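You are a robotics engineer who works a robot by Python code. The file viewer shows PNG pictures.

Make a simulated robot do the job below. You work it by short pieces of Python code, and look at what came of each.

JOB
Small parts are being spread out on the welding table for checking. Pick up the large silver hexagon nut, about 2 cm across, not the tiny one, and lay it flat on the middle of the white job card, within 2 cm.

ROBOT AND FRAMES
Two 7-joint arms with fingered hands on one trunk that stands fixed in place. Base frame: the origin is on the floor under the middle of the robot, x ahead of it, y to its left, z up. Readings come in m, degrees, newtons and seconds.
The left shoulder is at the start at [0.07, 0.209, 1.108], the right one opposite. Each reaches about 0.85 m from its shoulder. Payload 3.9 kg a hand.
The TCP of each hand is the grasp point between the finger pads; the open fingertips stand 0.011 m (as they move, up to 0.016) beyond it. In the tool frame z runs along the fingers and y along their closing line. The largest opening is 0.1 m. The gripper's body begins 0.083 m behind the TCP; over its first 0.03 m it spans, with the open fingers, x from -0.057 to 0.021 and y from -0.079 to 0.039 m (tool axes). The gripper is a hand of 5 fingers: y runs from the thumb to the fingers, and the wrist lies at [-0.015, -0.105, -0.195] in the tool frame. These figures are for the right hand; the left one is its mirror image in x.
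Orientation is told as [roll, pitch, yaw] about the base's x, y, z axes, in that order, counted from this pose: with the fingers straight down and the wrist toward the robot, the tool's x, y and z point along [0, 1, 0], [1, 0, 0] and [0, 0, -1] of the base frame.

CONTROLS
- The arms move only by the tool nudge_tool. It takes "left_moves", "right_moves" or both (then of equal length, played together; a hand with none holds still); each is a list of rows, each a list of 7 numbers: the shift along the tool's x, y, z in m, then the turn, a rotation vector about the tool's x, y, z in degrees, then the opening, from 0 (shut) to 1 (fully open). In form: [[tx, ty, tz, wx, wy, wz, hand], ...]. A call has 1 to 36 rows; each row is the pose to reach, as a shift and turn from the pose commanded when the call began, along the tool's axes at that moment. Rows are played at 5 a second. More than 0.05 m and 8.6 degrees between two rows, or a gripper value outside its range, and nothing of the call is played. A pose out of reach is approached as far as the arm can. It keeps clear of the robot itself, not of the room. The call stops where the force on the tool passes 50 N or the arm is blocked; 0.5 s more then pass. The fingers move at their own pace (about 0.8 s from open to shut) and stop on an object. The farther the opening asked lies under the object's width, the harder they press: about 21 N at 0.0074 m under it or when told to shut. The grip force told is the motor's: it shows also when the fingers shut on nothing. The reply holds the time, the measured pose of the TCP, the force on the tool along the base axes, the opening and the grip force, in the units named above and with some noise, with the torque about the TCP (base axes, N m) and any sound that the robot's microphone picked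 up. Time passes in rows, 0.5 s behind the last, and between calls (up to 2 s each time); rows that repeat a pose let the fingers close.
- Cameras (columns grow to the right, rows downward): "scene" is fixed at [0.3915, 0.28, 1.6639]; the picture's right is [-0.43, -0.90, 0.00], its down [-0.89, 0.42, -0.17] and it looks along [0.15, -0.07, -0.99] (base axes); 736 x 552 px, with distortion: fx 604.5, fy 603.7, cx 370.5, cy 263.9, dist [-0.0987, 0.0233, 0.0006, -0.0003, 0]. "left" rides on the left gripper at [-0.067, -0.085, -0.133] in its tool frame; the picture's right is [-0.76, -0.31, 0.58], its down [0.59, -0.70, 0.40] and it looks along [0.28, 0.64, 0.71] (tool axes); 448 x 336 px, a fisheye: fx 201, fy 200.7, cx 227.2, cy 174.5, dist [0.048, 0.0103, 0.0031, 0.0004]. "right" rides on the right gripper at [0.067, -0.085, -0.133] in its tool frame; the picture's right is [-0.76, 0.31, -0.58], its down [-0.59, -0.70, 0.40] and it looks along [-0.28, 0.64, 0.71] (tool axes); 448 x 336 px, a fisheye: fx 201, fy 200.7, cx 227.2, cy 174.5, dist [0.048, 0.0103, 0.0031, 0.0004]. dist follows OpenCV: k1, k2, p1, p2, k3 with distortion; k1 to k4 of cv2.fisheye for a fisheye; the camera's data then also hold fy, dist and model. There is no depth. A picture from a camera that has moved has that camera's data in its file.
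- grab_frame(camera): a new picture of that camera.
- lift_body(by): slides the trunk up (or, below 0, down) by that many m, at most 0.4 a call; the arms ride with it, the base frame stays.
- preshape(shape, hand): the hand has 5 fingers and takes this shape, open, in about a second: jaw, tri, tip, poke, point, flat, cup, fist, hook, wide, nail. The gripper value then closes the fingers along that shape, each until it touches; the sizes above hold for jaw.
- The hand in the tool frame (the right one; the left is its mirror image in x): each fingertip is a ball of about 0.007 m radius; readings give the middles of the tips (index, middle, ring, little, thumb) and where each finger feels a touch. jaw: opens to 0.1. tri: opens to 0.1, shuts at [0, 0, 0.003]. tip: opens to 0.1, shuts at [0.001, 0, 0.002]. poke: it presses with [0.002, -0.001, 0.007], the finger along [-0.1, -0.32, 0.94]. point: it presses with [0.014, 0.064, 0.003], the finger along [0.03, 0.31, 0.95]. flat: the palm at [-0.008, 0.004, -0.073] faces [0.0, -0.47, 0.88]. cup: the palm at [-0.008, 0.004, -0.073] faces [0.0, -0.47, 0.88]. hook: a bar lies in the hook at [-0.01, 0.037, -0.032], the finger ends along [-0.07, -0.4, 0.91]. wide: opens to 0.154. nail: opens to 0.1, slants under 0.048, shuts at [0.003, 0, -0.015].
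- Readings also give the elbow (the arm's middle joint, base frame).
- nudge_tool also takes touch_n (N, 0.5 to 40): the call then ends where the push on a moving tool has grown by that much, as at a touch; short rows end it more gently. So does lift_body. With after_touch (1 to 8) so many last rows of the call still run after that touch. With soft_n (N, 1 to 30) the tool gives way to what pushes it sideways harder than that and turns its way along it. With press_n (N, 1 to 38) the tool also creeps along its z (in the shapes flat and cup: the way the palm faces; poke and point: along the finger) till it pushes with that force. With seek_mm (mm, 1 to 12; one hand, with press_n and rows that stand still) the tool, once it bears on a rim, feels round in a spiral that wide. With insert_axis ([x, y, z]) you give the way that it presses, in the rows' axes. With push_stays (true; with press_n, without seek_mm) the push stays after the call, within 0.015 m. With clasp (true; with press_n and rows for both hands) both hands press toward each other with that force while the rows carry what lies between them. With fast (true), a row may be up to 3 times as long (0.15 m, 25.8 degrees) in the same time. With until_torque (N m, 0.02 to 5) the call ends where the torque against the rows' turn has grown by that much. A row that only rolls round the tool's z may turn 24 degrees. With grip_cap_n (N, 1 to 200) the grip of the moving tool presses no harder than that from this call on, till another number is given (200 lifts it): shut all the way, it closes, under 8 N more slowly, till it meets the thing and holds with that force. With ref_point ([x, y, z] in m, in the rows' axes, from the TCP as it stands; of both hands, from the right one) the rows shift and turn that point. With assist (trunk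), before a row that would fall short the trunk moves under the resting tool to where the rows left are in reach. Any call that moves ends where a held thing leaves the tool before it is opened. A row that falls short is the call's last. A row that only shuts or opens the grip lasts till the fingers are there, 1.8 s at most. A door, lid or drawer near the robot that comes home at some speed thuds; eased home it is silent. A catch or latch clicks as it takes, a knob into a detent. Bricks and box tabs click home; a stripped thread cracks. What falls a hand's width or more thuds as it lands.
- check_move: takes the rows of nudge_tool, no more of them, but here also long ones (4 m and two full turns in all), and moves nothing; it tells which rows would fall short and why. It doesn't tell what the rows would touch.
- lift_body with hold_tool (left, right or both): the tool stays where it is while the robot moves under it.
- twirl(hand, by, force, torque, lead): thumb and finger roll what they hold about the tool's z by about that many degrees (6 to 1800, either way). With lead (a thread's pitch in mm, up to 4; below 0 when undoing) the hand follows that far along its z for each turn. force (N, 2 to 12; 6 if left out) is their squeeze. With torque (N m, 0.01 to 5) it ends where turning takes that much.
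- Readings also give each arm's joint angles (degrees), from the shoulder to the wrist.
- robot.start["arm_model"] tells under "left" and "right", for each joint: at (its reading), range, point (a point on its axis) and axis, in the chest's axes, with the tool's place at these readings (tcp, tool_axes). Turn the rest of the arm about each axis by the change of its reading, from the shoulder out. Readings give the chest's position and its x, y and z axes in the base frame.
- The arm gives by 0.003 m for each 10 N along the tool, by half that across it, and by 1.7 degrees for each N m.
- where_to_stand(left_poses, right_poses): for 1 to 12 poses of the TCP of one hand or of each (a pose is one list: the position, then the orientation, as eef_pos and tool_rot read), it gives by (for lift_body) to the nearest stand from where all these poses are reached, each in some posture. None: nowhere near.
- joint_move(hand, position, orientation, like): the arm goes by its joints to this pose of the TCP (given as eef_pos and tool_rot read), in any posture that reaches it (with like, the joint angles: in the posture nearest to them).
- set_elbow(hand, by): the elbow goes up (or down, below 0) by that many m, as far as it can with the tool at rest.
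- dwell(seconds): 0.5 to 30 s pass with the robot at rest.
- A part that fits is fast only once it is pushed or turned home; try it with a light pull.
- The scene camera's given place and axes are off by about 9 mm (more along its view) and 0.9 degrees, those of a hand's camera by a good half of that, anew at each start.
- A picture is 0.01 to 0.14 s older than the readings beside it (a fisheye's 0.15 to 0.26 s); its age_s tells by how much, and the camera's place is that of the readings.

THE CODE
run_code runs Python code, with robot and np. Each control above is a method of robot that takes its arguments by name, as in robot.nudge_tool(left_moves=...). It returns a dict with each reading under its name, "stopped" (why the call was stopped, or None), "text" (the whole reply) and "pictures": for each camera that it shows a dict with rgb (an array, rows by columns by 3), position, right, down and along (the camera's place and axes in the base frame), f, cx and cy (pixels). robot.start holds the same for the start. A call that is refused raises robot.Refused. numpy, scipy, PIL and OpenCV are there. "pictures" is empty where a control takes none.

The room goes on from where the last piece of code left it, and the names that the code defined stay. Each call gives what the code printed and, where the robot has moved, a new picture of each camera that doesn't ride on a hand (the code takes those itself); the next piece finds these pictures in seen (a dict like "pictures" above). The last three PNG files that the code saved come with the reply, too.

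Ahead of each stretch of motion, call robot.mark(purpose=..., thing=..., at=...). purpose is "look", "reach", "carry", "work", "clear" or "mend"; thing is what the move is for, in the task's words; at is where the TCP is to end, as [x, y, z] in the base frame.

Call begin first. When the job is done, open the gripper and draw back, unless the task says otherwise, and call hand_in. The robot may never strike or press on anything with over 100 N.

Request:
begin()

```text
The code runs in /workdir/runs/start0.
clock: 0.0
left_eef_pos: [0.3671, 0.4794, 1.0058]
left_tool_rot: [-0.1, -0.1, 27.6]
left_force: [0.2, -0.8, 1.3]
left_wrist_torque: [0.0, 0.0, -0.02]
left_opening: 0.0996
left_grasp_force: 0.0
left_shape: jaw
left_fingertips: [[-0.006, 0.0546, 0.0005], [0.0108, 0.0574, 0.004], [0.0285, 0.0584, 0.0007], [0.0432, 0.0544, -0.0205], [-0.0003, -0.0579, 0.0027]]
left_joint angles: [150.7, -18.4, -65.5, 130.0, -110.9, 54.7, 82.1]
left_elbow: [0.2164, 0.1405, 1.3482]
right_eef_pos: [0.5096, 0.0001, 1.0039]
right_tool_rot: [0.0, 0.0, 27.7]
right_force: [-0.3, -0.7, 0.1]
right_wrist_torque: [0.0, 0.0, 0.0]
right_opening: 0.0999
right_grasp_force: 0.1
right_shape: jaw
right_fingertips: [[0.0058, 0.0554, 0.0005], [-0.0108, 0.0571, 0.0042], [-0.0283, 0.057, 0.0001], [-0.0432, 0.0532, -0.021], [-0.0004, -0.0585, 0.0028]]
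right_joint angles: [143.8, 28.2, 48.7, 113.8, 89.0, 45.3, -141.0]
right_elbow: [0.2415, -0.327, 1.3098]
trunk travel left (down, up): [-0.75, 0.09]
chest position: [0.0003, 0.0006, 1.108]
chest axes: [[1.0, 0.0, 0.0], [0.0, 1.0, 0.0], [0.0, 0.0, 1.0]]
at 0 s; pictures: scene
```

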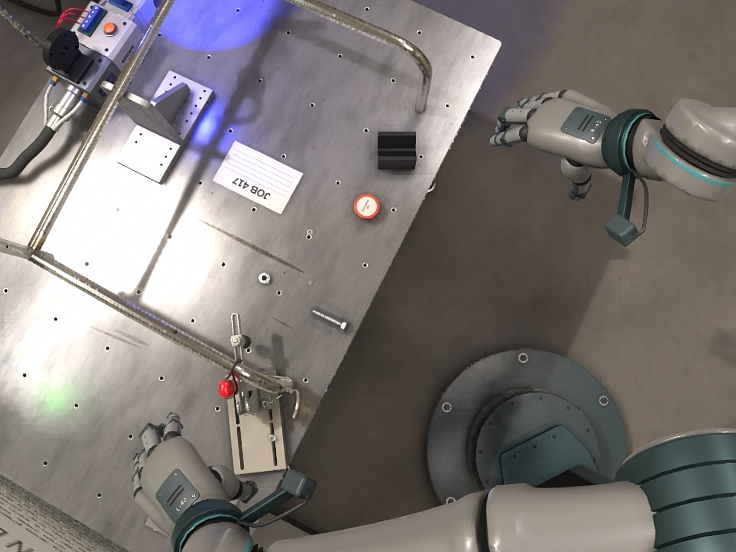

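```python
import numpy as np, cv2
from PIL import Image
print(robot.start.keys())
sc=robot.start['pictures']['scene']
print({k:v for k,v in sc.items() if k!='rgb'})
im=Image.fromarray(sc['rgb']); im.crop((180,110,440,370)).resize((1040,1040),Image.BICUBIC).save('a.png')
L=robot.grab_frame(camera='left'); R=robot.grab_frame(camera='right')
print(L['text'])
pl=L['pictures']['left']; pr=R['pictures']['right']
Image.fromarray(pl['rgb']).resize((1120,840),Image.BICUBIC).save('l.png')
Image.fromarray(pr['rgb']).resize((1120,840),Image.BICUBIC).save('r.png')
print({k:v for k,v in pl.items() if k!='rgb'});print({k:v for k,v in pr.items() if k!='rgb'})
print(robot.start['arm_model'])
```

```text
dict_keys(['stopped', 'text', 'clock', 'left_eef_pos', 'left_tool_rot', 'left_force', 'left_wrist_torque', 'left_opening', 'left_grasp_force', 'left_shape', 'left_fingertips', 'left_joint angles', 'left_elbow', 'right_eef_pos', 'right_tool_rot', 'right_force', 'right_wrist_torque', 'right_opening', 'right_grasp_force', 'right_shape', 'right_fingertips', 'right_joint angles', 'right_elbow', 'trunk travel left (down, up)', 'chest position', 'chest axes', 'pictures', 'arm_model'])
{'position': array([0.3915, 0.28  , 1.6639]), 'right': array([-0.4266, -0.9045,  0.    ]), 'down': array([-0.8916,  0.4205, -0.1679]), 'along': array([ 0.1519, -0.0716, -0.9858]), 'f': 604.5, 'cx': 370.5, 'cy': 263.9, 'fy': 603.7, 'dist': array([-0.0987,  0.0233,  0.0006, -0.0003,  0.    ]), 'model': 'radial', 'age_s': 0.063}
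taken
{'position': array([0.3234, 0.3816, 1.1396]), 'right': array([ 0.08  , -0.8137, -0.5758]), 'down': array([-0.8961,  0.1943, -0.3991]), 'along': array([ 0.4366,  0.5479, -0.7135]), 'f': 201.0, 'cx': 227.2, 'cy': 174.5, 'fy': 200.7, 'dist': array([0.048 , 0.0103, 0.0031, 0.0004]), 'model': 'fisheye', 'age_s': 0.184}
{'position': array([0.4039, 0.0202, 1.1384]), 'right': array([ 0.6231, -0.5273,  0.5777]), 'down': array([-0.3488, -0.8484, -0.3982]), 'along': array([ 0.7001,  0.0467, -0.7125]), 'f': 201.0, 'cx': 227.2, 'cy': 174.5, 'fy': 200.7, 'dist': array([0.048 , 0.0103, 0.0031, 0.0004]), 'model': 'fisheye', 'age_s': 0.229}
{'left': {'at': [150.73, -18.39, -65.5, 130.0, -110.94, 54.7, 82.07], 'range': [[-66.0, 170.0], [-23.0, 147.0], [-147.0, 147.0], [2.0, 144.0], [-164.0, 164.0], [-164.0, 164.0], [-172.0, 172.0]], 'point': [[0.07, 0.1395, 0.0], [0.07, 0.2087, 0.0], [0.1101, 0.1815, 0.0716], [0.2186, 0.1435, 0.2399], [0.248, 0.2459, 0.2062], [0.2678, 0.4439, 0.0927], [0.2971, 0.4593, 0.0488]], 'axis': [[0.0, -1.0, 0.0], [-0.8723, 0.0, 0.4889], [-0.4639, 0.3155, -0.8278], [-0.7299, 0.3935, 0.559], [-0.0864, -0.8643, 0.4955], [-0.8175, -0.5639, -0.1168], [-0.5329, -0.2797, 0.7986]], 'slides': [False, False, False, False, False, False, False], 'tcp': [0.3679, 0.4795, -0.1022], 'tool_axes': [[-0.4647, 0.8855, 0.0], [0.8855, 0.4647, 0.0001], [0.0001, 0.0001, -1.0]]}, 'right': {'at': [143.75, 28.24, 48.68, 113.78, 89.01, 45.3, -140.96], 'range': [[-66.0, 170.0], [-23.0, 147.0], [-147.0, 147.0], [2.0, 144.0], [-164.0, 164.0], [-164.0, 164.0], [-172.0, 172.0]], 'point': [[0.07, -0.1395, 0.0], [0.07, -0.2088, 0.0], [0.115, -0.2497, 0.0614], [0.2421, -0.3255, 0.2016], [0.3158, -0.2446, 0.1785], [0.4233, -0.0622, 0.0911], [0.4526, -0.0468, 0.0472]], 'axis': [[0.0, -1.0, 0.0],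 [0.8065, 0.0, -0.5913], [0.5209, -0.4732, 0.7105], [-0.4209, 0.5817, 0.696], [0.4695, 0.7962, -0.3816], [-0.4309, 0.5334, -0.7279], [0.5336, 0.2795, -0.7982]], 'slides': [False, False, False, False, False, False, False], 'tcp': [0.5096, 0.0, -0.1037], 'tool_axes': [[-0.4641, 0.8858, -0.0001], [0.8858, 0.4641, 0.0007], [0.0007, 0.0002, -1.0]]}}
at 0 s; pictures: a.png, l.png, r.png
```

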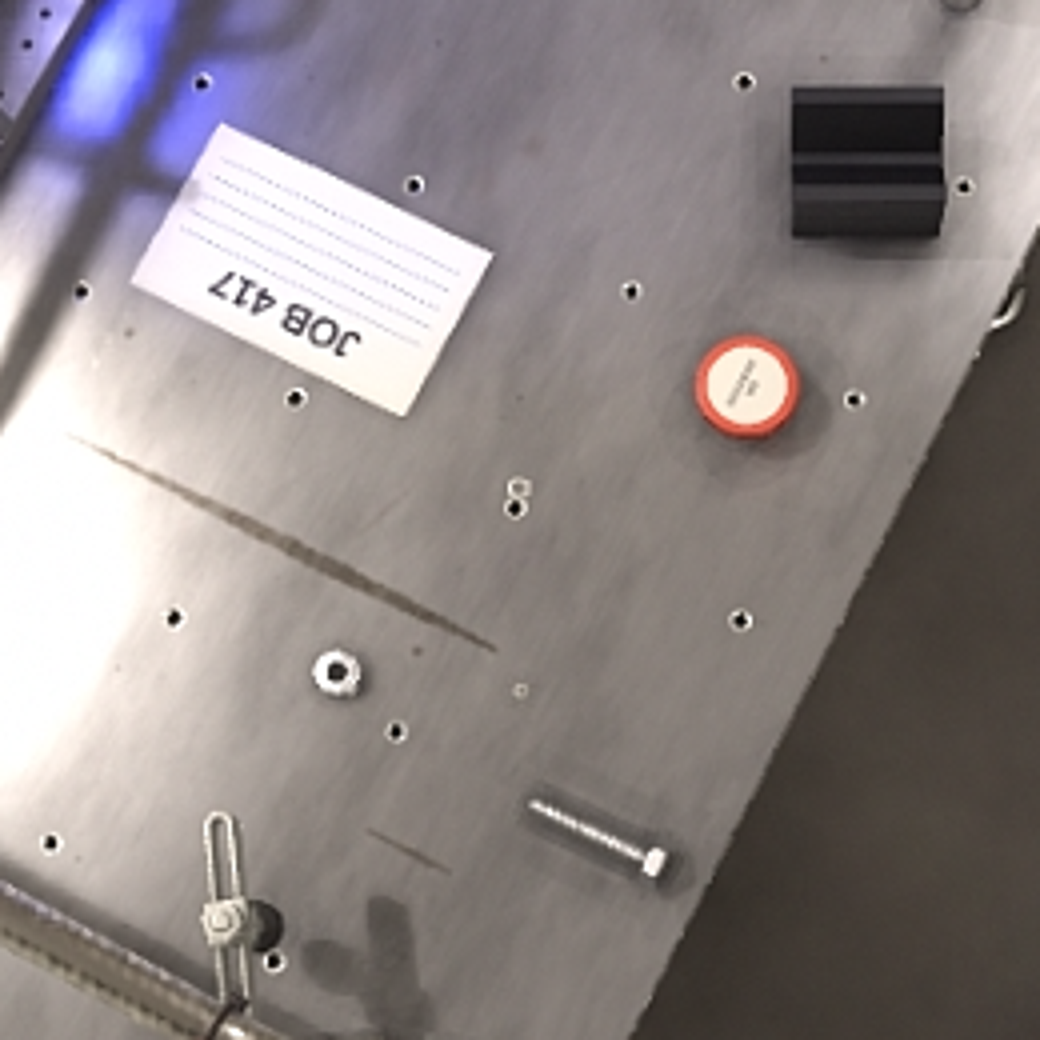

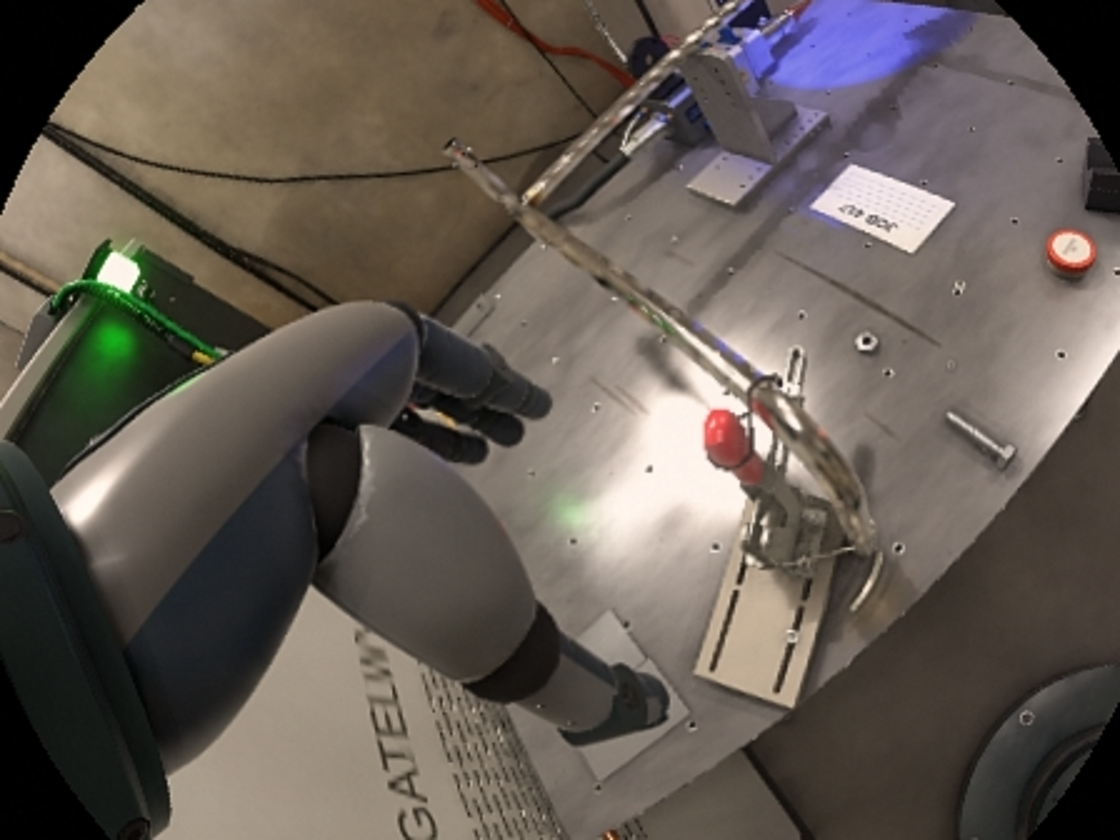

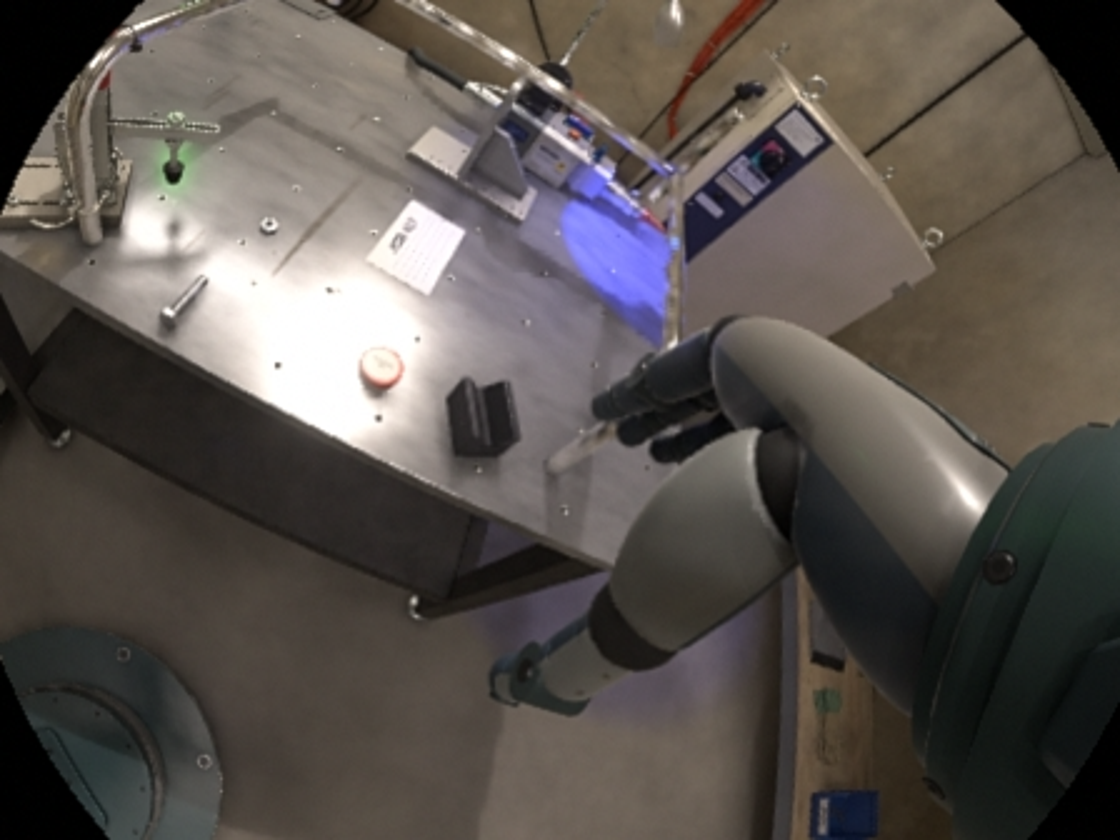

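```python
def ray(p,u,v):
    K=np.array([[p['f'],0,p['cx']],[0,p['fy'],p['cy']],[0,0,1.]])
    pt=np.array([[[u,v]]],float)
    if p['model']=='fisheye':
        xd=(u-p['cx'])/p['f']; yd=(v-p['cy'])/p['fy']; rd=np.hypot(xd,yd); th=rd; k=p['dist']
        for _ in range(30):
            th=rd/(1+k[0]*th**2+k[1]*th**4+k[2]*th**6+k[3]*th**8)
        d=np.array([np.sin(th)*xd/rd,np.sin(th)*yd/rd,np.cos(th)])
    else:
        x,y=cv2.undistortPoints(pt,K,np.array(p['dist'],float))[0,0]; d=np.array([x,y,1.])
    w=d[0]*np.array(p['right'])+d[1]*np.array(p['down'])+d[2]*np.array(p['along'])
    return np.array(p['position'],float), w/np.linalg.norm(w)
def proj(p,X):
    d=np.array(X,float)-p['position']; c=np.array([d@p['right'],d@p['down'],d@p['along']])
    if p['model']=='fisheye':
        r=np.hypot(c[0],c[1]); th=np.arctan2(r,c[2]); k=p['dist']
        td=th*(1+k[0]*th**2+k[1]*th**4+k[2]*th**6+k[3]*th**8)
        return np.array([p['cx']+p['f']*td*c[0]/r,p['cy']+p['fy']*td*c[1]/r])
    K=np.array([[p['f'],0,p['cx']],[0,p['fy'],p['cy']],[0,0,1.]])
    return cv2.projectPoints(c[None],np.zeros(3),np.zeros(3),K,np.array(p['dist'],float))[0][0,0]
def tri(rs):
    A=np.zeros((3,3));b=np.zeros(3)
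    for o,d in rs:
        M=np.eye(3)-np.outer(d,d);A+=M;b+=M@o
    X=np.linalg.solve(A,b)
    return X,[np.linalg.norm(np.cross(X-o,d)) for o,d in rs]
def onz(p,u,v,z):
    o,d=ray(p,u,v); return o+d*(z-o[2])/d[2]
np.set_printoptions(precision=4,suppress=True)
def s(u,v): return ray(sc,180+(u+.5)/4-.5,110+(v+.5)/4-.5)
def l(u,v): return ray(pl,(u+.5)/2.5-.5,(v+.5)/2.5-.5)
def r(u,v): return ray(pr,(u+.5)/2.5-.5,(v+.5)/2.5-.5)
pts={'nut':[s(337,672),l(866,341),r(268,225)],
'c1':[s(222,123),l(851,164),r(466,231)],
'c2':[s(494,254),l(955,204),r(428,295)],
'c3':[s(405,417),l(913,253),r(366,260)],
'c4':[s(131,283),l(810,207),r(413,199)],
'hole1':[s(396,731),l(888,372),r(242,242)],
'hole2':[s(740,620),l(1061,354),r(278,365)],
'hole3':[s(174,618),l(801,315),r(296,188)],
'tin':[s(748,386),l(1071,247),r(381,365)]}
for k,v in pts.items():
    X,e=tri(v); print(k,X,np.array(e), tri(v[1:])[0], tri(v[:2])[0], tri(v[::2])[0])
Image.fromarray(sc['rgb']).resize((1472,1104),Image.BICUBIC).save('a.png')
```

```text
nut [0.5822 0.3689 0.7568] [0.0013 0.0006 0.0012] [0.5828 0.3685 0.7567] [0.5806 0.369  0.759 ] [0.5826 0.3695 0.7562]
c1 [0.8042 0.3216 0.7643] [0.0038 0.0009 0.0037] [0.8099 0.3217 0.7614] [0.7979 0.3231 0.77  ] [0.8038 0.3213 0.7642]
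c2 [0.7076 0.2451 0.7603] [0.0034 0.0019 0.0032] [0.709  0.2435 0.7599] [0.7039 0.2466 0.7633] [0.709  0.2463 0.7591]
c3 [0.663  0.3034 0.7582] [0.0031 0.0016 0.0027] [0.6643 0.302  0.7579] [0.6594 0.3044 0.7621] [0.6643 0.3048 0.7564]
c4 [0.7594 0.3804 0.7624] [0.0035 0.001  0.0034] [0.7648 0.3814 0.7594] [0.7536 0.3811 0.7682] [0.7589 0.3797 0.7626]
hole1 [0.5525 0.3579 0.7502] [0.0012 0.0016 0.0015] [0.5525 0.3571 0.7507] [0.5517 0.358  0.7502] [0.5533 0.3589 0.7497]
hole2 [0.5346 0.2182 0.7518] [0.0041 0.0049 0.0035] [0.5341 0.2157 0.7531] [0.5314 0.2198 0.7561] [0.538  0.2213 0.7459]
hole3 [0.6297 0.4189 0.7546] [0.0019 0.0008 0.0021] [0.6321 0.4201 0.7528] [0.6272 0.4189 0.7573] [0.6293 0.4178 0.756 ]
tin [0.6112 0.1784 0.7766] [0.0045 0.0035 0.0025] [0.6107 0.1758 0.7776] [0.6076 0.1809 0.7819] [0.615  0.1809 0.7696]
at 0 s; pictures: a.png
```

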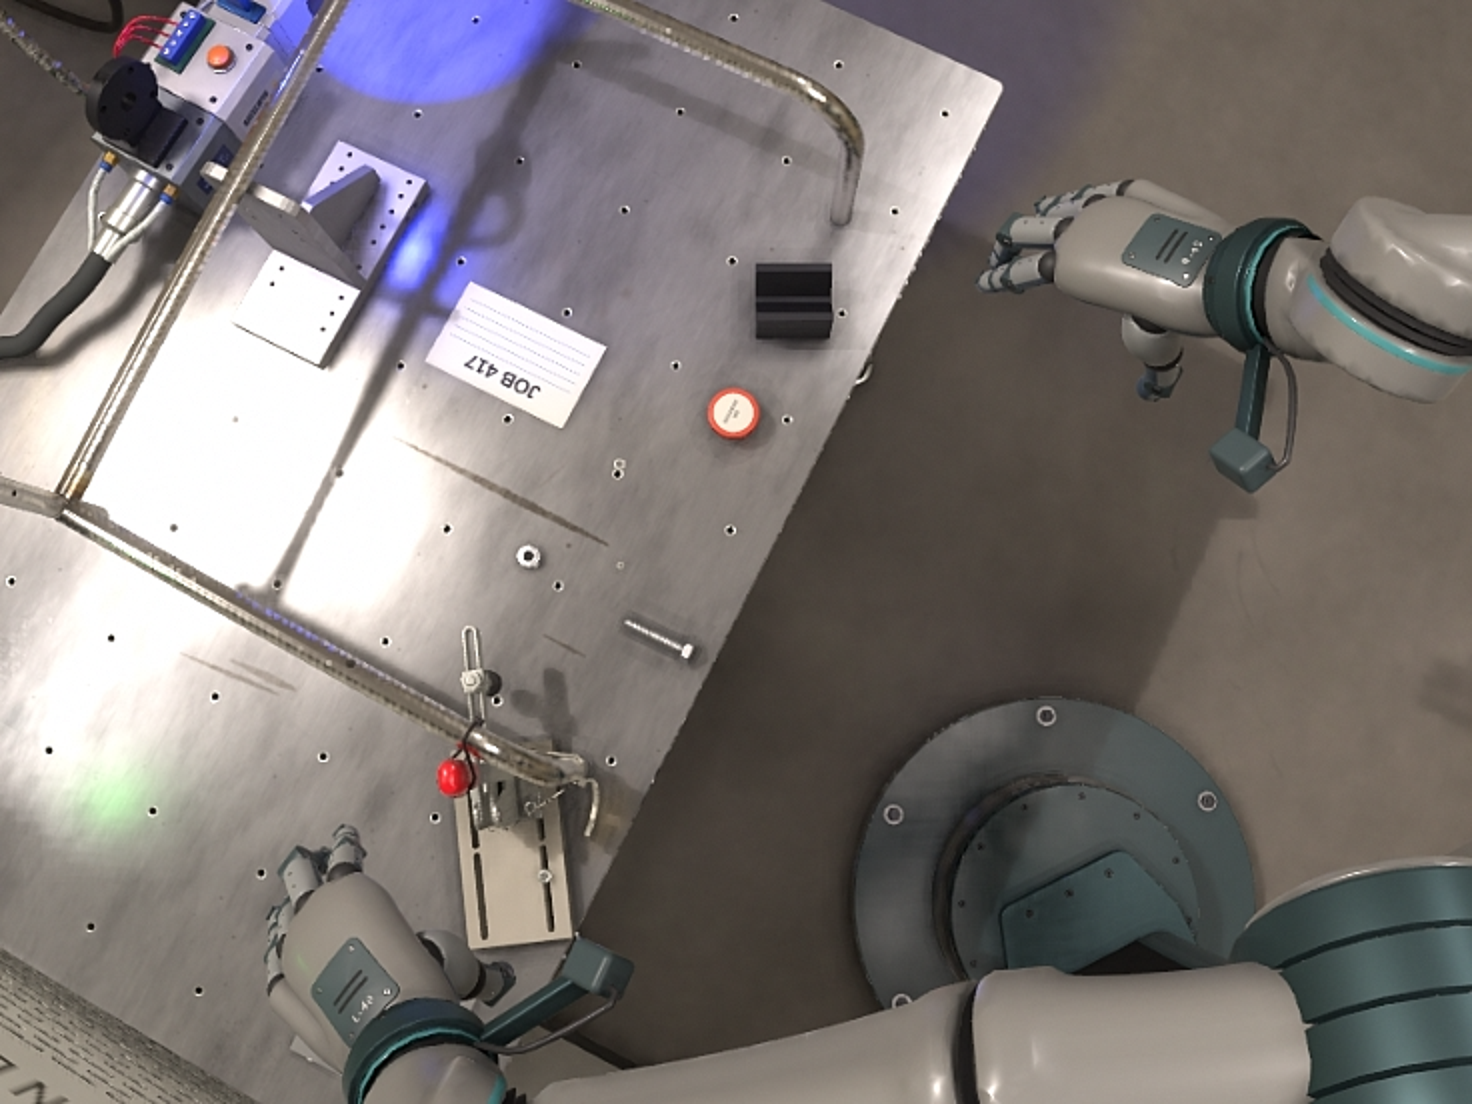

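```python
def S(u,v): return ray(sc,(u+.5)/2-.5,(v+.5)/2-.5)
pts={'junction':[S(66,505),l(527,205)],
'red':[S(453,777),l(726,437)],
'bartip':[S(470,628),l(797,348),r(219,129)],
'spindle':[S(472,680),r(176,122)],
'rubber':[S(488,683),r(173,172)],
'tubeend_r':[S(840,220),r(553,468)],
'tube_tie':[S(478,728),l(765,385),r(132,35)],
'tubeend_l':[S(578,768),l(865,545),r(92,240)],
'bracket':[S(322,366),l(735,207),r(458,178)],
'bracket2':[S(235,322),l(686,186),r(408,152)],
'bracket3':[S(431,180),l(829,115),r(522,220)],
'brtop':[S(295,207),l(720,60),r(520,80)],
'bolthead':[S(688,651),l(1003,455),r(169,315)],
}
for k,v in pts.items():
    X,e=tri(v); print(k,X,np.array(e))
# tubes as intersection of planes
def plane(a,b):
    n=np.cross(a[1],b[1]);n/=np.linalg.norm(n);return n,n@a[0]
def hit(ra,pln):
    o,d=ra;n,c=pln;return o+d*(c-n@o)/(n@d)
P=plane(l(540,225),l(740,380))
for q in [(80,522),(250,620),(420,712),(478,742)]: print('ltube',hit(S(*q),P))
P=plane(r(400,2),r(660,165))
for q in [(72,490),(200,255),(335,5)]: print('cross',hit(S(*q),P))
Image.fromarray(pl['rgb']).crop((260,100,420,290)).resize((960,1140),Image.BICUBIC).save('l.png')
Image.fromarray(pr['rgb']).crop((0,0,200,150)).resize((1200,900),Image.BICUBIC).save('r.png')
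Image.fromarray(sc['rgb']).crop((244,258,284,298)).resize((800,800),Image.BICUBIC).save('a.png')
```

```text
junction [0.6975 0.6056 0.9398] [0.0008 0.0008]
red [0.4426 0.4542 0.908 ] [0.0011 0.0011]
bartip [0.5364 0.4188 0.8375] [0.0009 0.0006 0.0012]
spindle [0.5018 0.4309 0.8397] [0.0001 0.0001]
rubber [0.5025 0.4315 0.7832] [0. 0.]
tubeend_r [0.7267 0.0309 0.7624] [0.0067 0.0067]
tube_tie [0.4609 0.4262 0.9228] [0.0027 0.0024 0.001 ]
tubeend_l [0.4182 0.4013 0.7443] [0.0023 0.0046 0.0024]
bracket [0.8324 0.4516 0.7409] [0.0342 0.0151 0.0435]
bracket2 [0.8537 0.5109 0.7503] [0.005  0.0254 0.0296]
bracket3 [0.8893 0.319  0.7789] [0.0022 0.0017 0.0027]
brtop [0.8317 0.4042 0.9241] [0.0036 0.0052 0.0066]
bolthead [0.4628 0.289  0.7579] [0.0016 0.0042 0.0028]
ltube [0.6906 0.6079 0.9222]
ltube [0.5844 0.5288 0.9214]
ltube [0.4877 0.4549 0.9127]
ltube [0.456  0.4303 0.9078]
cross [0.7154 0.6084 0.9161]
cross [0.8248 0.4721 0.9245]
cross [0.9528 0.3233 0.9315]
at 0 s; pictures: l.png, r.png, a.png
```

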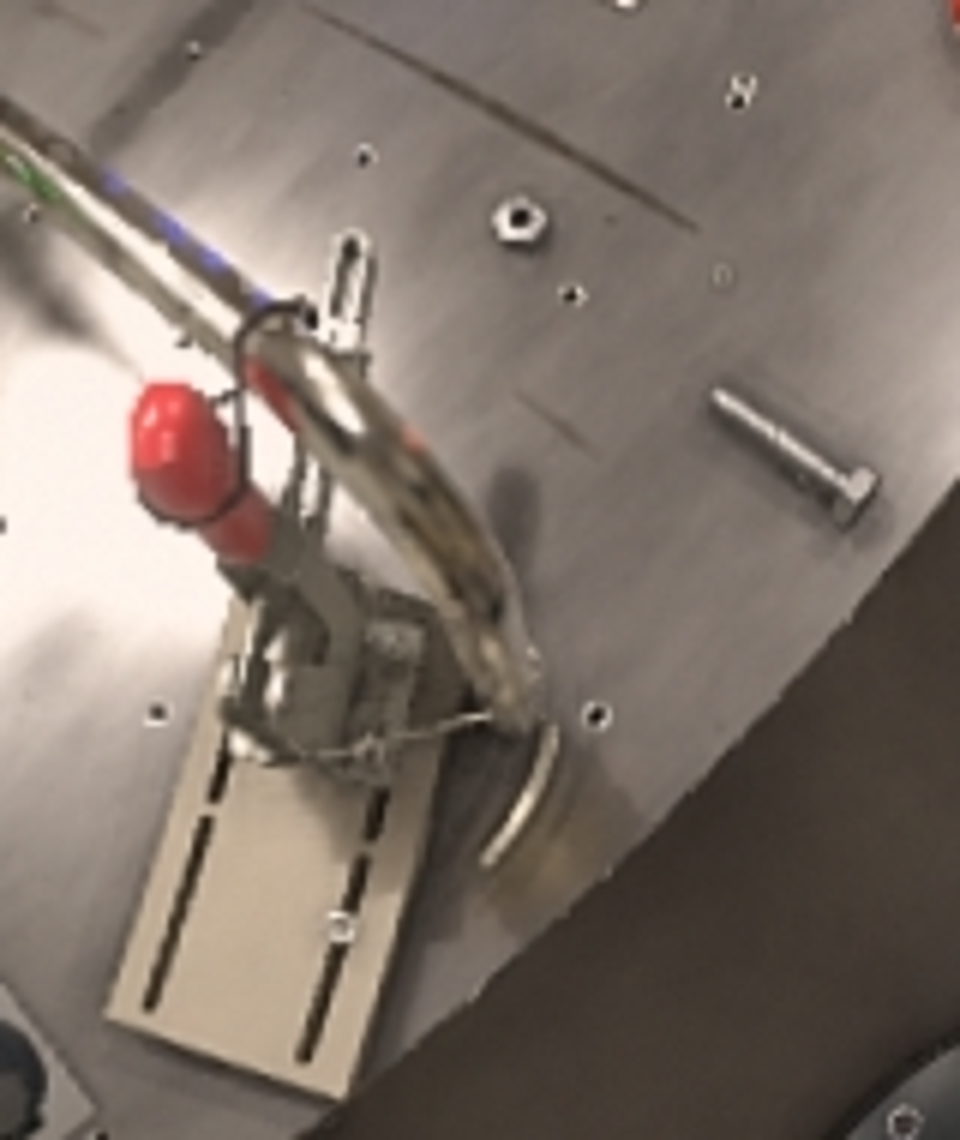

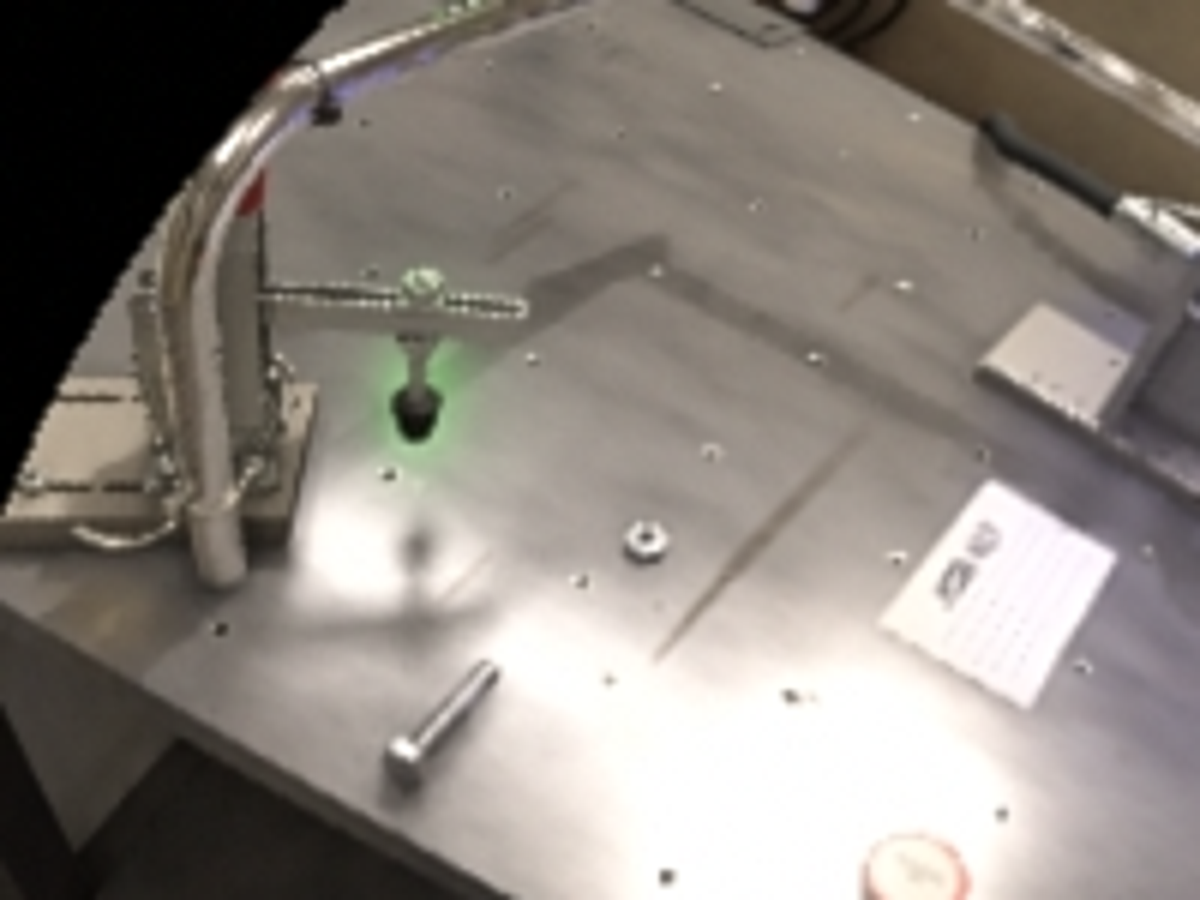

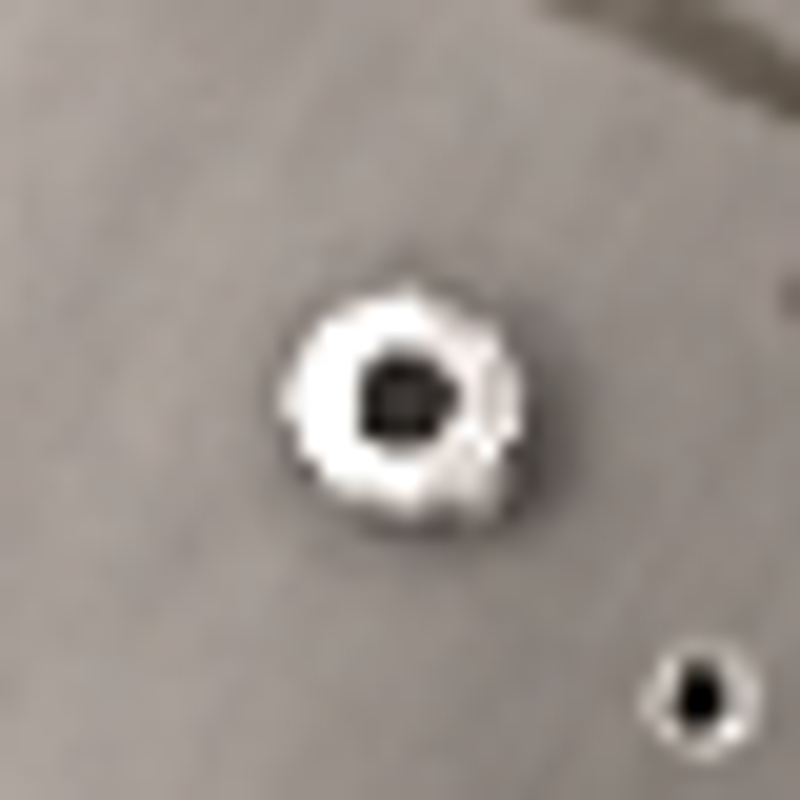

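```python
def projv(p,X):
    d=X-p['position']; c=np.stack([d@p['right'],d@p['down'],d@p['along']],-1); k=p['dist']
    if p['model']=='fisheye':
        r=np.hypot(c[...,0],c[...,1]); th=np.arctan2(r,c[...,2])
        td=th*(1+k[0]*th**2+k[1]*th**4+k[2]*th**6+k[3]*th**8)
        return p['cx']+p['f']*td*c[...,0]/r, p['cy']+p['fy']*td*c[...,1]/r
    x=c[...,0]/c[...,2];y=c[...,1]/c[...,2];r2=x*x+y*y;g=1+k[0]*r2+k[1]*r2**2
    return p['cx']+p['f']*(x*g+2*k[2]*x*y+k[3]*(r2+2*x*x)), p['cy']+p['fy']*(y*g+k[2]*(r2+2*y*y)+2*k[3]*x*y)
def rect(p,c,half,n=500):
    # right = +x, up = +y
    t=np.linspace(-half,half,n); X=np.zeros((n,n,3)); X[...,0]=c[0]+t[None,:]; X[...,1]=c[1]-t[:,None]; X[...,2]=c[2]
    u,v=projv(p,X)
    return cv2.remap(p['rgb'],u.astype('f4'),v.astype('f4'),cv2.INTER_CUBIC)
nut=np.array([0.5822,0.3689,0.7568])
ims=[]
for cam,p in (('scene',sc),('left',pl),('right',pr)):
    fr=[robot.grab_frame(camera=cam)['pictures'][cam] for _ in range(5)]
    ims.append(np.mean([rect(q,nut,0.02) for q in fr],0).astype('u1'))
Image.fromarray(np.hstack(ims)).save('a.png')
for h in ('left','right'):
  for yaw in (20,40,60):
    for P in ([0.582,0.369,0.745],[0.735,0.313,0.745]):
        o=robot.where_to_stand(**{h+'_poses':[P+[0,0,yaw]]}); print(h,yaw,P,o['text'][:200])
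```

```text
left 20 [0.582, 0.369, 0.745] by: 0.0
left 20 [0.735, 0.313, 0.745] by: -0.1
left 40 [0.582, 0.369, 0.745] by: 0.0
left 40 [0.735, 0.313, 0.745] by: -0.1
left 60 [0.582, 0.369, 0.745] by: 0.0
left 60 [0.735, 0.313, 0.745] by: None
right 20 [0.582, 0.369, 0.745] by: None
right 20 [0.735, 0.313, 0.745] by: None
right 40 [0.582, 0.369, 0.745] by: None
right 40 [0.735, 0.313, 0.745] by: None
right 60 [0.582, 0.369, 0.745] by: None
right 60 [0.735, 0.313, 0.745] by: None
at 0 s; pictures: scene, a.png
```

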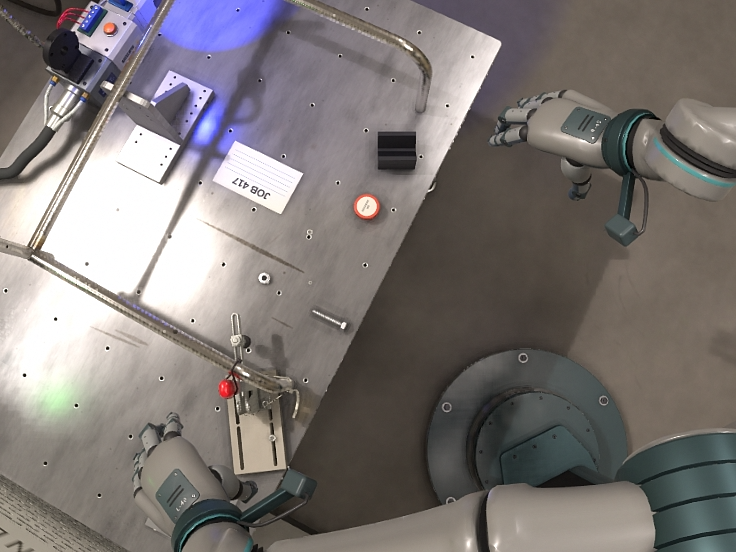

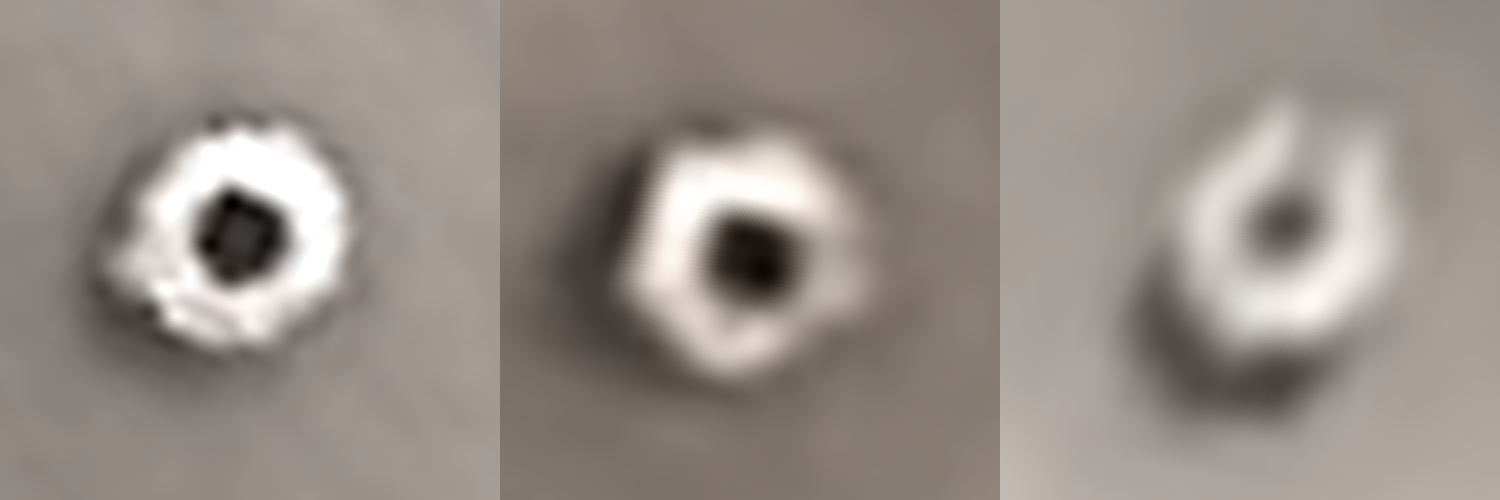

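```python
from scipy.spatial.transform import Rotation as Ro, Slerp
R0=np.array([[0,1,0],[1,0,0],[0,0,-1.]]).T
def Rof(rpy): return Ro.from_euler('xyz',rpy,degrees=True).as_matrix()@R0
def rpy(R): return Ro.from_matrix(R@R0.T).as_euler('xyz',degrees=True)
def Rg(yaw,tilt): return Rof([0,0,yaw])@Ro.from_rotvec([0,np.radians(tilt),0]).as_matrix()
cur_p=np.array(robot.start['left_eef_pos']); cur_R=Rof(robot.start['left_tool_rot'])
def mkrows(poses,p0=None,Rr=None):
    p0=cur_p if p0 is None else p0; Rr=cur_R if Rr is None else Rr
    return [[*(Rr.T@(np.array(p)-p0)),*np.degrees(Ro.from_matrix(Rr.T@R).as_rotvec()),g] for p,R,g in poses]
for z in (0.745,):
  for yaw in (-20,-10,0,10,20,30,43):
    o=robot.where_to_stand(left_poses=[[0.582,0.369,z,*rpy(Rg(43,7))],[0.735,0.313,z,*rpy(Rg(yaw,7))],[0.735,0.313,z+.05,*rpy(Rg(yaw,7))]]); print(yaw,o['text'][:200])
for yaw in (0,15,30):
    o=robot.check_move(left_moves=mkrows([([0.56,0.35,1.0],Rg(43,7),1),([0.582,0.369,0.745],Rg(43,7),1),([0.582,0.369,0.8],Rg(43,7),1),([0.735,0.313,0.8],Rg(yaw,7),1),([0.735,0.313,0.745],Rg(yaw,7),1)]))
    print(yaw,o['text'])
```

```text
-20 by: -0.1
-10 by: -0.1
0 by: -0.1
10 by: -0.1
20 by: -0.1
30 by: -0.1
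43 by: None
0 left hand would fall short: row 1, 2, 3, 4 (row 1: the arm would meet the robot's body; short by 0.174 m and 13.0 degrees; another posture of the arm reaches the last pose; with assist the robot looks for a place from which the rows are in reach)
left fingertips at the last pose, as now bent (base frame): [[0.791, 0.308, 0.743], [0.793, 0.325, 0.742], [0.793, 0.342, 0.748], [0.79, 0.354, 0.77], [0.678, 0.314, 0.742]]
15 left hand would fall short: row 1, 2, 3, 4 (row 1: the arm would meet the robot's body; short by 0.174 m and 13.0 degrees; another posture of the arm reaches the last pose; with assist the robot looks for a place from which the rows are in reach)
left fingertips at the last pose, as now bent (base frame): [[0.79, 0.322, 0.744], [0.788, 0.34, 0.742], [0.784, 0.356, 0.748], [0.777, 0.367, 0.77], [0.679, 0.299, 0.741]]
30 left hand would fall short: row 1, 2, 3, 4, 5 (row 1: the arm would meet the robot's body; short by 0.174 m and 13.0 degrees; another posture of the arm reaches the last pose; with assist the robot looks for a place from which the rows are in reach)
left fingertips at the last pose, as now bent (base frame): [[0.786, 0.336, 0.744], [0.779, 0.352, 0.742], [0.772, 0.367, 0.748], [0.762, 0.376, 0.77], [0.685, 0.285, 0.741]]
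at 0 s; pictures: scene
```

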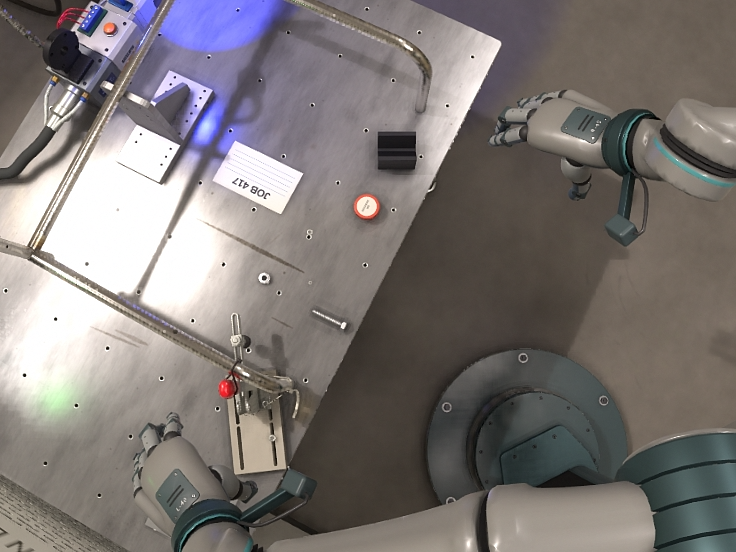

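```python
from scipy.optimize import least_squares
M=robot.start['arm_model']['left']
q0=np.array(M['at']);PT=np.array(M['point']);AX=np.array(M['axis']);AX/=np.linalg.norm(AX,axis=1)[:,None];RG=np.array(M['range'])
TA=np.array(M['tool_axes']).T
def fk(q,cz=1.108):
    R=np.eye(3);t=np.zeros(3);ps=[]
    for i in range(7):
        ps.append(R@PT[i]+t)
        Ri=Ro.from_rotvec(AX[i]*np.radians(q[i]-q0[i])).as_matrix()
        t=R@(PT[i]-Ri@PT[i])+t;R=R@Ri
    c=np.array([0,0,cz])
    return R@np.array(M['tcp'])+t+c,R@TA,np.array(ps)+c
def ik(p,R,qi,cz=1.108,w=1e-4):
    def f(q):
        a,b,_=fk(q,cz)
        return np.r_[a-p,0.2*Ro.from_matrix(b@R.T).as_rotvec(),w*np.radians(q-qi)]
    o=least_squares(f,np.clip(qi,RG[:,0]+2.1,RG[:,1]-2.1),bounds=(RG[:,0]+2,RG[:,1]-2),max_nfev=60)
    return o.x,np.linalg.norm(o.fun[:6])
rng=np.random.default_rng(0)
for name,p,R,cz in [('above',[0.565,0.345,0.99],Rg(43,7),1.108),('nut',[0.582,0.369,0.745],Rg(43,7),1.008),('card',[0.735,0.313,0.745],Rg(10,7),1.008)]:
    print(name);res=[]
    for k in range(25):
        q,e=ik(np.array(p),R,q0 if k==0 else rng.uniform(RG[:,0],RG[:,1]),cz)
        if e<1e-3: res.append((k,q,fk(q,cz)[2][3]))
    for k,q,el in sorted(res,key=lambda a:a[1][0]): print(k,q.round(0),el.round(2))
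```

```text
above
18 [ -64.  117. -109.  104.  -79. -112.  115.] [0.21 0.45 1.17]
24 [  70.   60.  126.  104.  -83. -137.  119.] [0.23 0.45 1.07]
21 [  73.   61.  122.  104.   -4.  135. -162.] [0.23 0.45 1.08]
6 [  83.   63.  111.  104.    5.  129. -156.] [0.23 0.45 1.1 ]
23 [  84.   63.  110.  104.    6.  129. -155.] [0.22 0.45 1.1 ]
2 [  89.   64.  104.  104.   10.  126. -152.] [0.22 0.45 1.11]
16 [  95.   64.   96.  104.   14.  123. -149.] [0.22 0.46 1.13]
11 [  97.   64.   94.  104.  -81. -122.  116.] [0.22 0.46 1.13]
13 [ 104.   64.   85.  104.  -80. -118.  116.] [0.22 0.46 1.14]
22 [ 117.   63.   70.  104.  -79. -112.  114.] [0.21 0.45 1.17]
5 [ 127.   61.   58.  104.  -77. -106.  113.] [0.21 0.45 1.19]
14 [141.  54.  39. 104. -74. -95. 111.] [0.2  0.43 1.24]
10 [ 152.   42.   22.  104.   66.   79. -118.] [0.2  0.39 1.29]
19 [155.  -7. -14. 104. -21. -34.  65.] [0.22 0.18 1.36]
20 [ 157.   25.    7.  104.   88.   61. -114.] [0.2  0.33 1.34]
nut
24 [ -60.  125. -140.   99.  -94.  -79.  114.] [0.24 0.43 1.08]
7 [ -60.  125. -140.   99.  -94.  -79.  114.] [0.24 0.43 1.08]
11 [ -59.  126. -141.   99.  -94.  -78.  114.] [0.24 0.43 1.08]
6 [  48.   58.  132.   99. -111. -112.  106.] [0.21 0.44 0.91]
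5 [  51.   60.  127.   99. -109. -110.  106.] [0.21 0.45 0.92]
17 [  75.   64.   98.   99.   13.  101. -133.] [0.22 0.46 0.97]
10 [  78.   64.   94.   99. -103. -100.  110.] [0.22 0.46 0.98]
2 [  91.   64.   78.   99.   22.   95. -126.] [0.22 0.45 1.01]
21 [126. -21. -31.  99.  35. -14.  18.] [0.31 0.12 1.15]
18 [ 127.  -19.  -29.   99. -161.   13. -161.] [0.31 0.13 1.15]
12 [128.  48.  28.  99. -91. -71. 114.] [0.25 0.41 1.11]
4 [133.  -6. -17.  99. -44. -17.  85.] [0.3  0.19 1.18]
1 [134.  37.  16.  99. -87. -60. 114.] [0.26 0.38 1.15]
0 [134.  -2. -15.  99. -52. -20.  92.] [0.3  0.2  1.19]
23 [134.  35.  14.  99.  63.  57. -97.] [0.26 0.37 1.15]
9 [137.  14.  -3.  99. -74. -35. 109.] [0.28 0.28 1.19]
14 [137.  16.  -1.  99.  85.  37. -90.] [0.28 0.29 1.19]
card
2 [  57.  -11. -145.   60.  -56.   81.  141.] [0.32 0.17 0.87]
7 [  60.  -15. -137.   60.  162.  -78.    2.] [0.33 0.15 0.89]
10 [  64.   35.  127.   60. -119.  -78.   49.] [0.3  0.35 0.92]
16 [  81.   40.   94.   60.   39.   67. -162.] [0.31 0.37 0.97]
24 [  83.   40.   90.   60.   42.   66. -160.] [0.31 0.37 0.98]
22 [  89.   39.   78.   60.   50.   61. -157.] [0.31 0.37 1.  ]
0 [ 102.  -19.  -53.   60. -113.   38.  136.] [0.35 0.14 1.05]
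1 [ 104.  -17.  -48.   60. -119.   35.  138.] [0.35 0.15 1.06]
13 [110.  27.  32.  60. -68. -39.  53.] [0.33 0.33 1.08]
4 [111.  -9. -30.  60.  50. -26. -15.] [0.35 0.18 1.09]
23 [111.  26.  29.  60. -66. -38.  51.] [0.33 0.32 1.08]
15 [113.  23.  24.  60. -61. -35.  50.] [0.33 0.31 1.09]
3 [113.  23.  24.  60. -61. -35.  49.] [0.33 0.31 1.09]
5 [ 113.   23.   23.   60.  102.   35. -149.] [0.33 0.31 1.09]
14 [115.   2. -12.  60.   7. -22.   9.] [0.34 0.22 1.1 ]
9 [115.   5.  -6.  60.  -8. -23.  19.] [0.34 0.24 1.1 ]
21 [116.  12.   4.  60. -32. -26.  34.] [0.34 0.27 1.1 ]
at 0 s; pictures: none, as the robot has not moved
```

```python
def segd(P,a,b):
    a=np.array(a);b=np.array(b);t=np.clip((P-a)@(b-a)/((b-a)@(b-a)),0,1);return np.linalg.norm(P-a-t[:,None]*(b-a),axis=1)
obst=[([0.456,0.43,0.92],[0.70,0.607,0.93],0.011),([0.42,0.40,0.75],[0.425,0.405,0.88],0.011),([0.425,0.405,0.88],[0.456,0.43,0.92],0.011),([0.4426,0.4542,0.908],[0.44,0.45,0.8],0.016),([0.5364,0.4188,0.835],[0.45,0.448,0.835],0.006),([0.70,0.607,0.93],[0.953,0.323,0.93],0.011)]
hp=np.array([[x,y,z] for x in(-0.024,0.017,0.058) for y in np.linspace(-0.068,0.067,5) for z in np.linspace(-0.127,0.011,6)]+[[-0.067,-0.085,-0.133]])
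def clear(p,R):
    P=p+hp@R.T
    return min(segd(P,a,b).min()-r_ for a,b,r_ in obst),P[:,2].min()
for tgt in ([0.562,0.345,1.0],[0.562,0.345,1.03]):
  for like in ([157,10,-3,104,-50,-48,90],[157,25,7,104,-60,-61,100],[152,42,22,104,-68,-79,108]):
    q1,e=ik(np.array(tgt),Rg(43,7),np.array(like,float)); print(tgt,q1.round(0),round(e,4),fk(q1)[2][3])
    for t in np.linspace(0,1,7):
        p,R,ps=fk(q0+(q1-q0)*t); print('   ',p.round(3),rpy(R).round(0),np.round(clear(p,R),3))
```

```text
[0.562, 0.345, 1.0] [159.  12.  -2. 104. -47. -49.  88.] 0.0 [0.1967 0.2684 1.3615]
    [0.368 0.48  1.006] [ 0. -0. 28.] [0.078 0.995]
    [0.415 0.492 0.985] [ 5. -3. 28.] [0.053 0.969]
    [0.462 0.49  0.971] [ 8. -6. 29.] [0.03 0.95]
    [0.503 0.472 0.965] [ 9. -8. 32.] [0.013 0.941]
    [0.535 0.441 0.967] [ 9. -7. 36.] [0.024 0.943]
    [0.555 0.397 0.978] [ 8. -5. 40.] [0.048 0.957]
    [0.562 0.345 1.   ] [ 7. -0. 43.] [0.086 0.986]
[0.562, 0.345, 1.0] [159.  26.   8. 104. -59. -62.  98.] 0.0 [0.1925 0.3298 1.3408]
    [0.368 0.48  1.006] [ 0. -0. 28.] [0.078 0.995]
    [0.408 0.49  0.967] [ 5.  0. 28.] [0.038 0.954]
    [0.452 0.483 0.939] [ 8. -1. 29.] [0.004 0.923]
    [0.494 0.459 0.927] [10. -3. 32.] [0.    0.909]
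    [0.53  0.425 0.932] [ 9. -3. 35.] [0.003 0.914]
    [0.553 0.384 0.957] [ 8. -2. 40.] [0.035 0.94 ]
    [0.562 0.345 1.   ] [ 7. -0. 43.] [0.086 0.986]
[0.562, 0.345, 1.0] [153.  42.  22. 104. -68. -80. 106.] 0.0 [0.1935 0.3941 1.2931]
    [0.368 0.48  1.006] [ 0. -0. 28.] [0.078 0.995]
    [0.4   0.485 0.941] [ 6.  4. 28.] [0.015 0.923]
    [0.441 0.466 0.894] [ 9.  4. 28.] [-0.006  0.875]
    [0.485 0.432 0.875] [11.  3. 30.] [-0.004  0.856]
    [0.525 0.391 0.888] [10.  2. 33.] [-0.003  0.871]
    [0.552 0.358 0.932] [ 9.  0. 38.] [0.043 0.917]
    [0.562 0.345 1.   ] [ 7. -0. 43.] [0.086 0.986]
[0.562, 0.345, 1.03] [162.  11.  -2. 102. -42. -52.  83.] 0.0 [0.1847 0.2635 1.3682]
    [0.368 0.48  1.006] [ 0. -0. 28.] [0.078 0.995]
    [0.419 0.495 0.992] [ 6. -4. 27.] [0.059 0.974]
    [0.468 0.495 0.985] [ 9. -8. 29.] [0.042 0.961]
    [0.51  0.479 0.984] [ 10. -10.  33.] [0.028 0.958]
    [0.541 0.447 0.991] [  9. -10.  37.] [0.043 0.965]
    [0.559 0.401 1.005] [ 8. -6. 41.] [0.07  0.983]
    [0.562 0.345 1.03 ] [ 7. -0. 43.] [0.11  1.016]
[0.562, 0.345, 1.03] [160.  31.  13. 102. -58. -71.  98.] 0.0 [0.1822 0.3502 1.3345]
    [0.368 0.48  1.006] [ 0. -0. 28.] [0.078 0.995]
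    [0.409 0.491 0.964] [ 5.  0. 28.] [0.035 0.95 ]
    [0.456 0.482 0.936] [ 9. -1. 29.] [-0.    0.92]
    [0.5   0.456 0.927] [10. -3. 32.] [-0.002  0.908]
    [0.536 0.42  0.94 ] [10. -4. 36.] [0.005 0.92 ]
    [0.558 0.38  0.975] [ 9. -3. 40.] [0.053 0.957]
    [0.562 0.345 1.03 ] [ 7. -0. 43.] [0.11  1.016]
[0.562, 0.345, 1.03] [156.  42.  23. 102. -64. -84. 104.] 0.0 [0.1862 0.393  1.2988]
    [0.368 0.48  1.006] [ 0. -0. 28.] [0.078 0.995]
    [0.404 0.486 0.944] [ 6.  3. 27.] [0.018 0.928]
    [0.449 0.468 0.903] [ 9.  3. 28.] [-0.002  0.884]
    [0.495 0.434 0.889] [11.  2. 30.] [-0.003  0.872]
    [0.535 0.393 0.908] [11. -0. 34.] [0.005 0.892]
    [0.559 0.359 0.957] [ 9. -1. 38.] [0.054 0.942]
    [0.562 0.345 1.03 ] [ 7. -0. 43.] [0.11  1.016]
at 0 s; pictures: none, as the robot has not moved
```

```python
for tgt in ([0.575,0.335,1.02],[0.58,0.335,1.05],[0.59,0.33,1.07]):
  for like in ([158,-5,-13,102,-22,-38,65],[160,2,-8,102,-32,-44,75],[160,8,-4,102,-40,-48,82]):
    q1,e=ik(np.array(tgt),Rg(43,7),np.array(like,float))
    cl=np.array([clear(*fk(q0+(q1-q0)*t)[:2]) for t in np.linspace(0,1,21)])
    print(tgt,q1.round(0),round(e,4),fk(q1)[2][3],cl.min(0))
for tgt in ([0.45,0.42,1.0],[0.58,0.45,1.0],[0.58,0.40,0.98]):
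    print(robot.check_move(left_moves=mkrows([(tgt,Rg(35,3),1),([0.58,0.35,0.98],Rg(43,7),1),([0.582,0.369,0.75],Rg(43,7),1)]))['text'][:260])
```

```text
[0.575, 0.335, 1.02] [157.  -5. -11. 100. -20. -41.  66.] 0.0 [0.2074 0.1883 1.3621] [0.0583 0.9884]
[0.575, 0.335, 1.02] [158.   2.  -6. 100. -31. -45.  75.] 0.0 [0.2032 0.2201 1.3649] [0.0419 0.9734]
[0.575, 0.335, 1.02] [159.   7.  -2. 100. -39. -50.  82.] 0.0 [0.2005 0.2471 1.3637] [0.0283 0.9592]
[0.58, 0.335, 1.05] [159.  -4. -10.  96. -17. -46.  65.] 0.0 [0.1997 0.1948 1.3666] [0.0688 0.9918]
[0.58, 0.335, 1.05] [160.   3.  -5.  96. -28. -51.  73.] 0.0 [0.1957 0.2262 1.3683] [0.052  0.9818]
[0.58, 0.335, 1.05] [160.   9.  -1.  96. -35. -55.  79.] 0.0 [0.1935 0.2521 1.3664] [0.0381 0.9693]
[0.59, 0.33, 1.07] [159.  -3. -10.  92. -15. -51.  65.] 0.0 [0.2011 0.1967 1.366 ] [0.0754 0.9933]
[0.59, 0.33, 1.07] [160.   3.  -4.  92. -25. -55.  73.] 0.0 [0.1977 0.2272 1.3673] [0.0583 0.9859]
[0.59, 0.33, 1.07] [160.   9.   0.  92. -32. -59.  78.] 0.0 [0.1961 0.2519 1.3651] [0.0445 0.975 ]
left hand would fall short: row 1, 2, 3 (row 1: the arm would meet the robot's body; short by 0.045 m and 4.0 degrees; another posture of the arm reaches the last pose; with assist the robot looks for a place from which the rows are in reach)
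left fingertips a
left hand would fall short: row 2, 3 (row 2: the arm would meet the robot's body; short by 0.091 m and 8.0 degrees; another posture of the arm reaches the last pose; with assist the robot looks for a place from which the rows are in reach)
left fingertips at t
left hand would fall short: row 1, 2, 3 (row 1: the arm would meet the robot's body; short by 0.09 m and 4.0 degrees; another posture of the arm reaches the last pose; with assist the robot looks for a place from which the rows are in reach)
left fingertips at
at 0 s; pictures: scene
```

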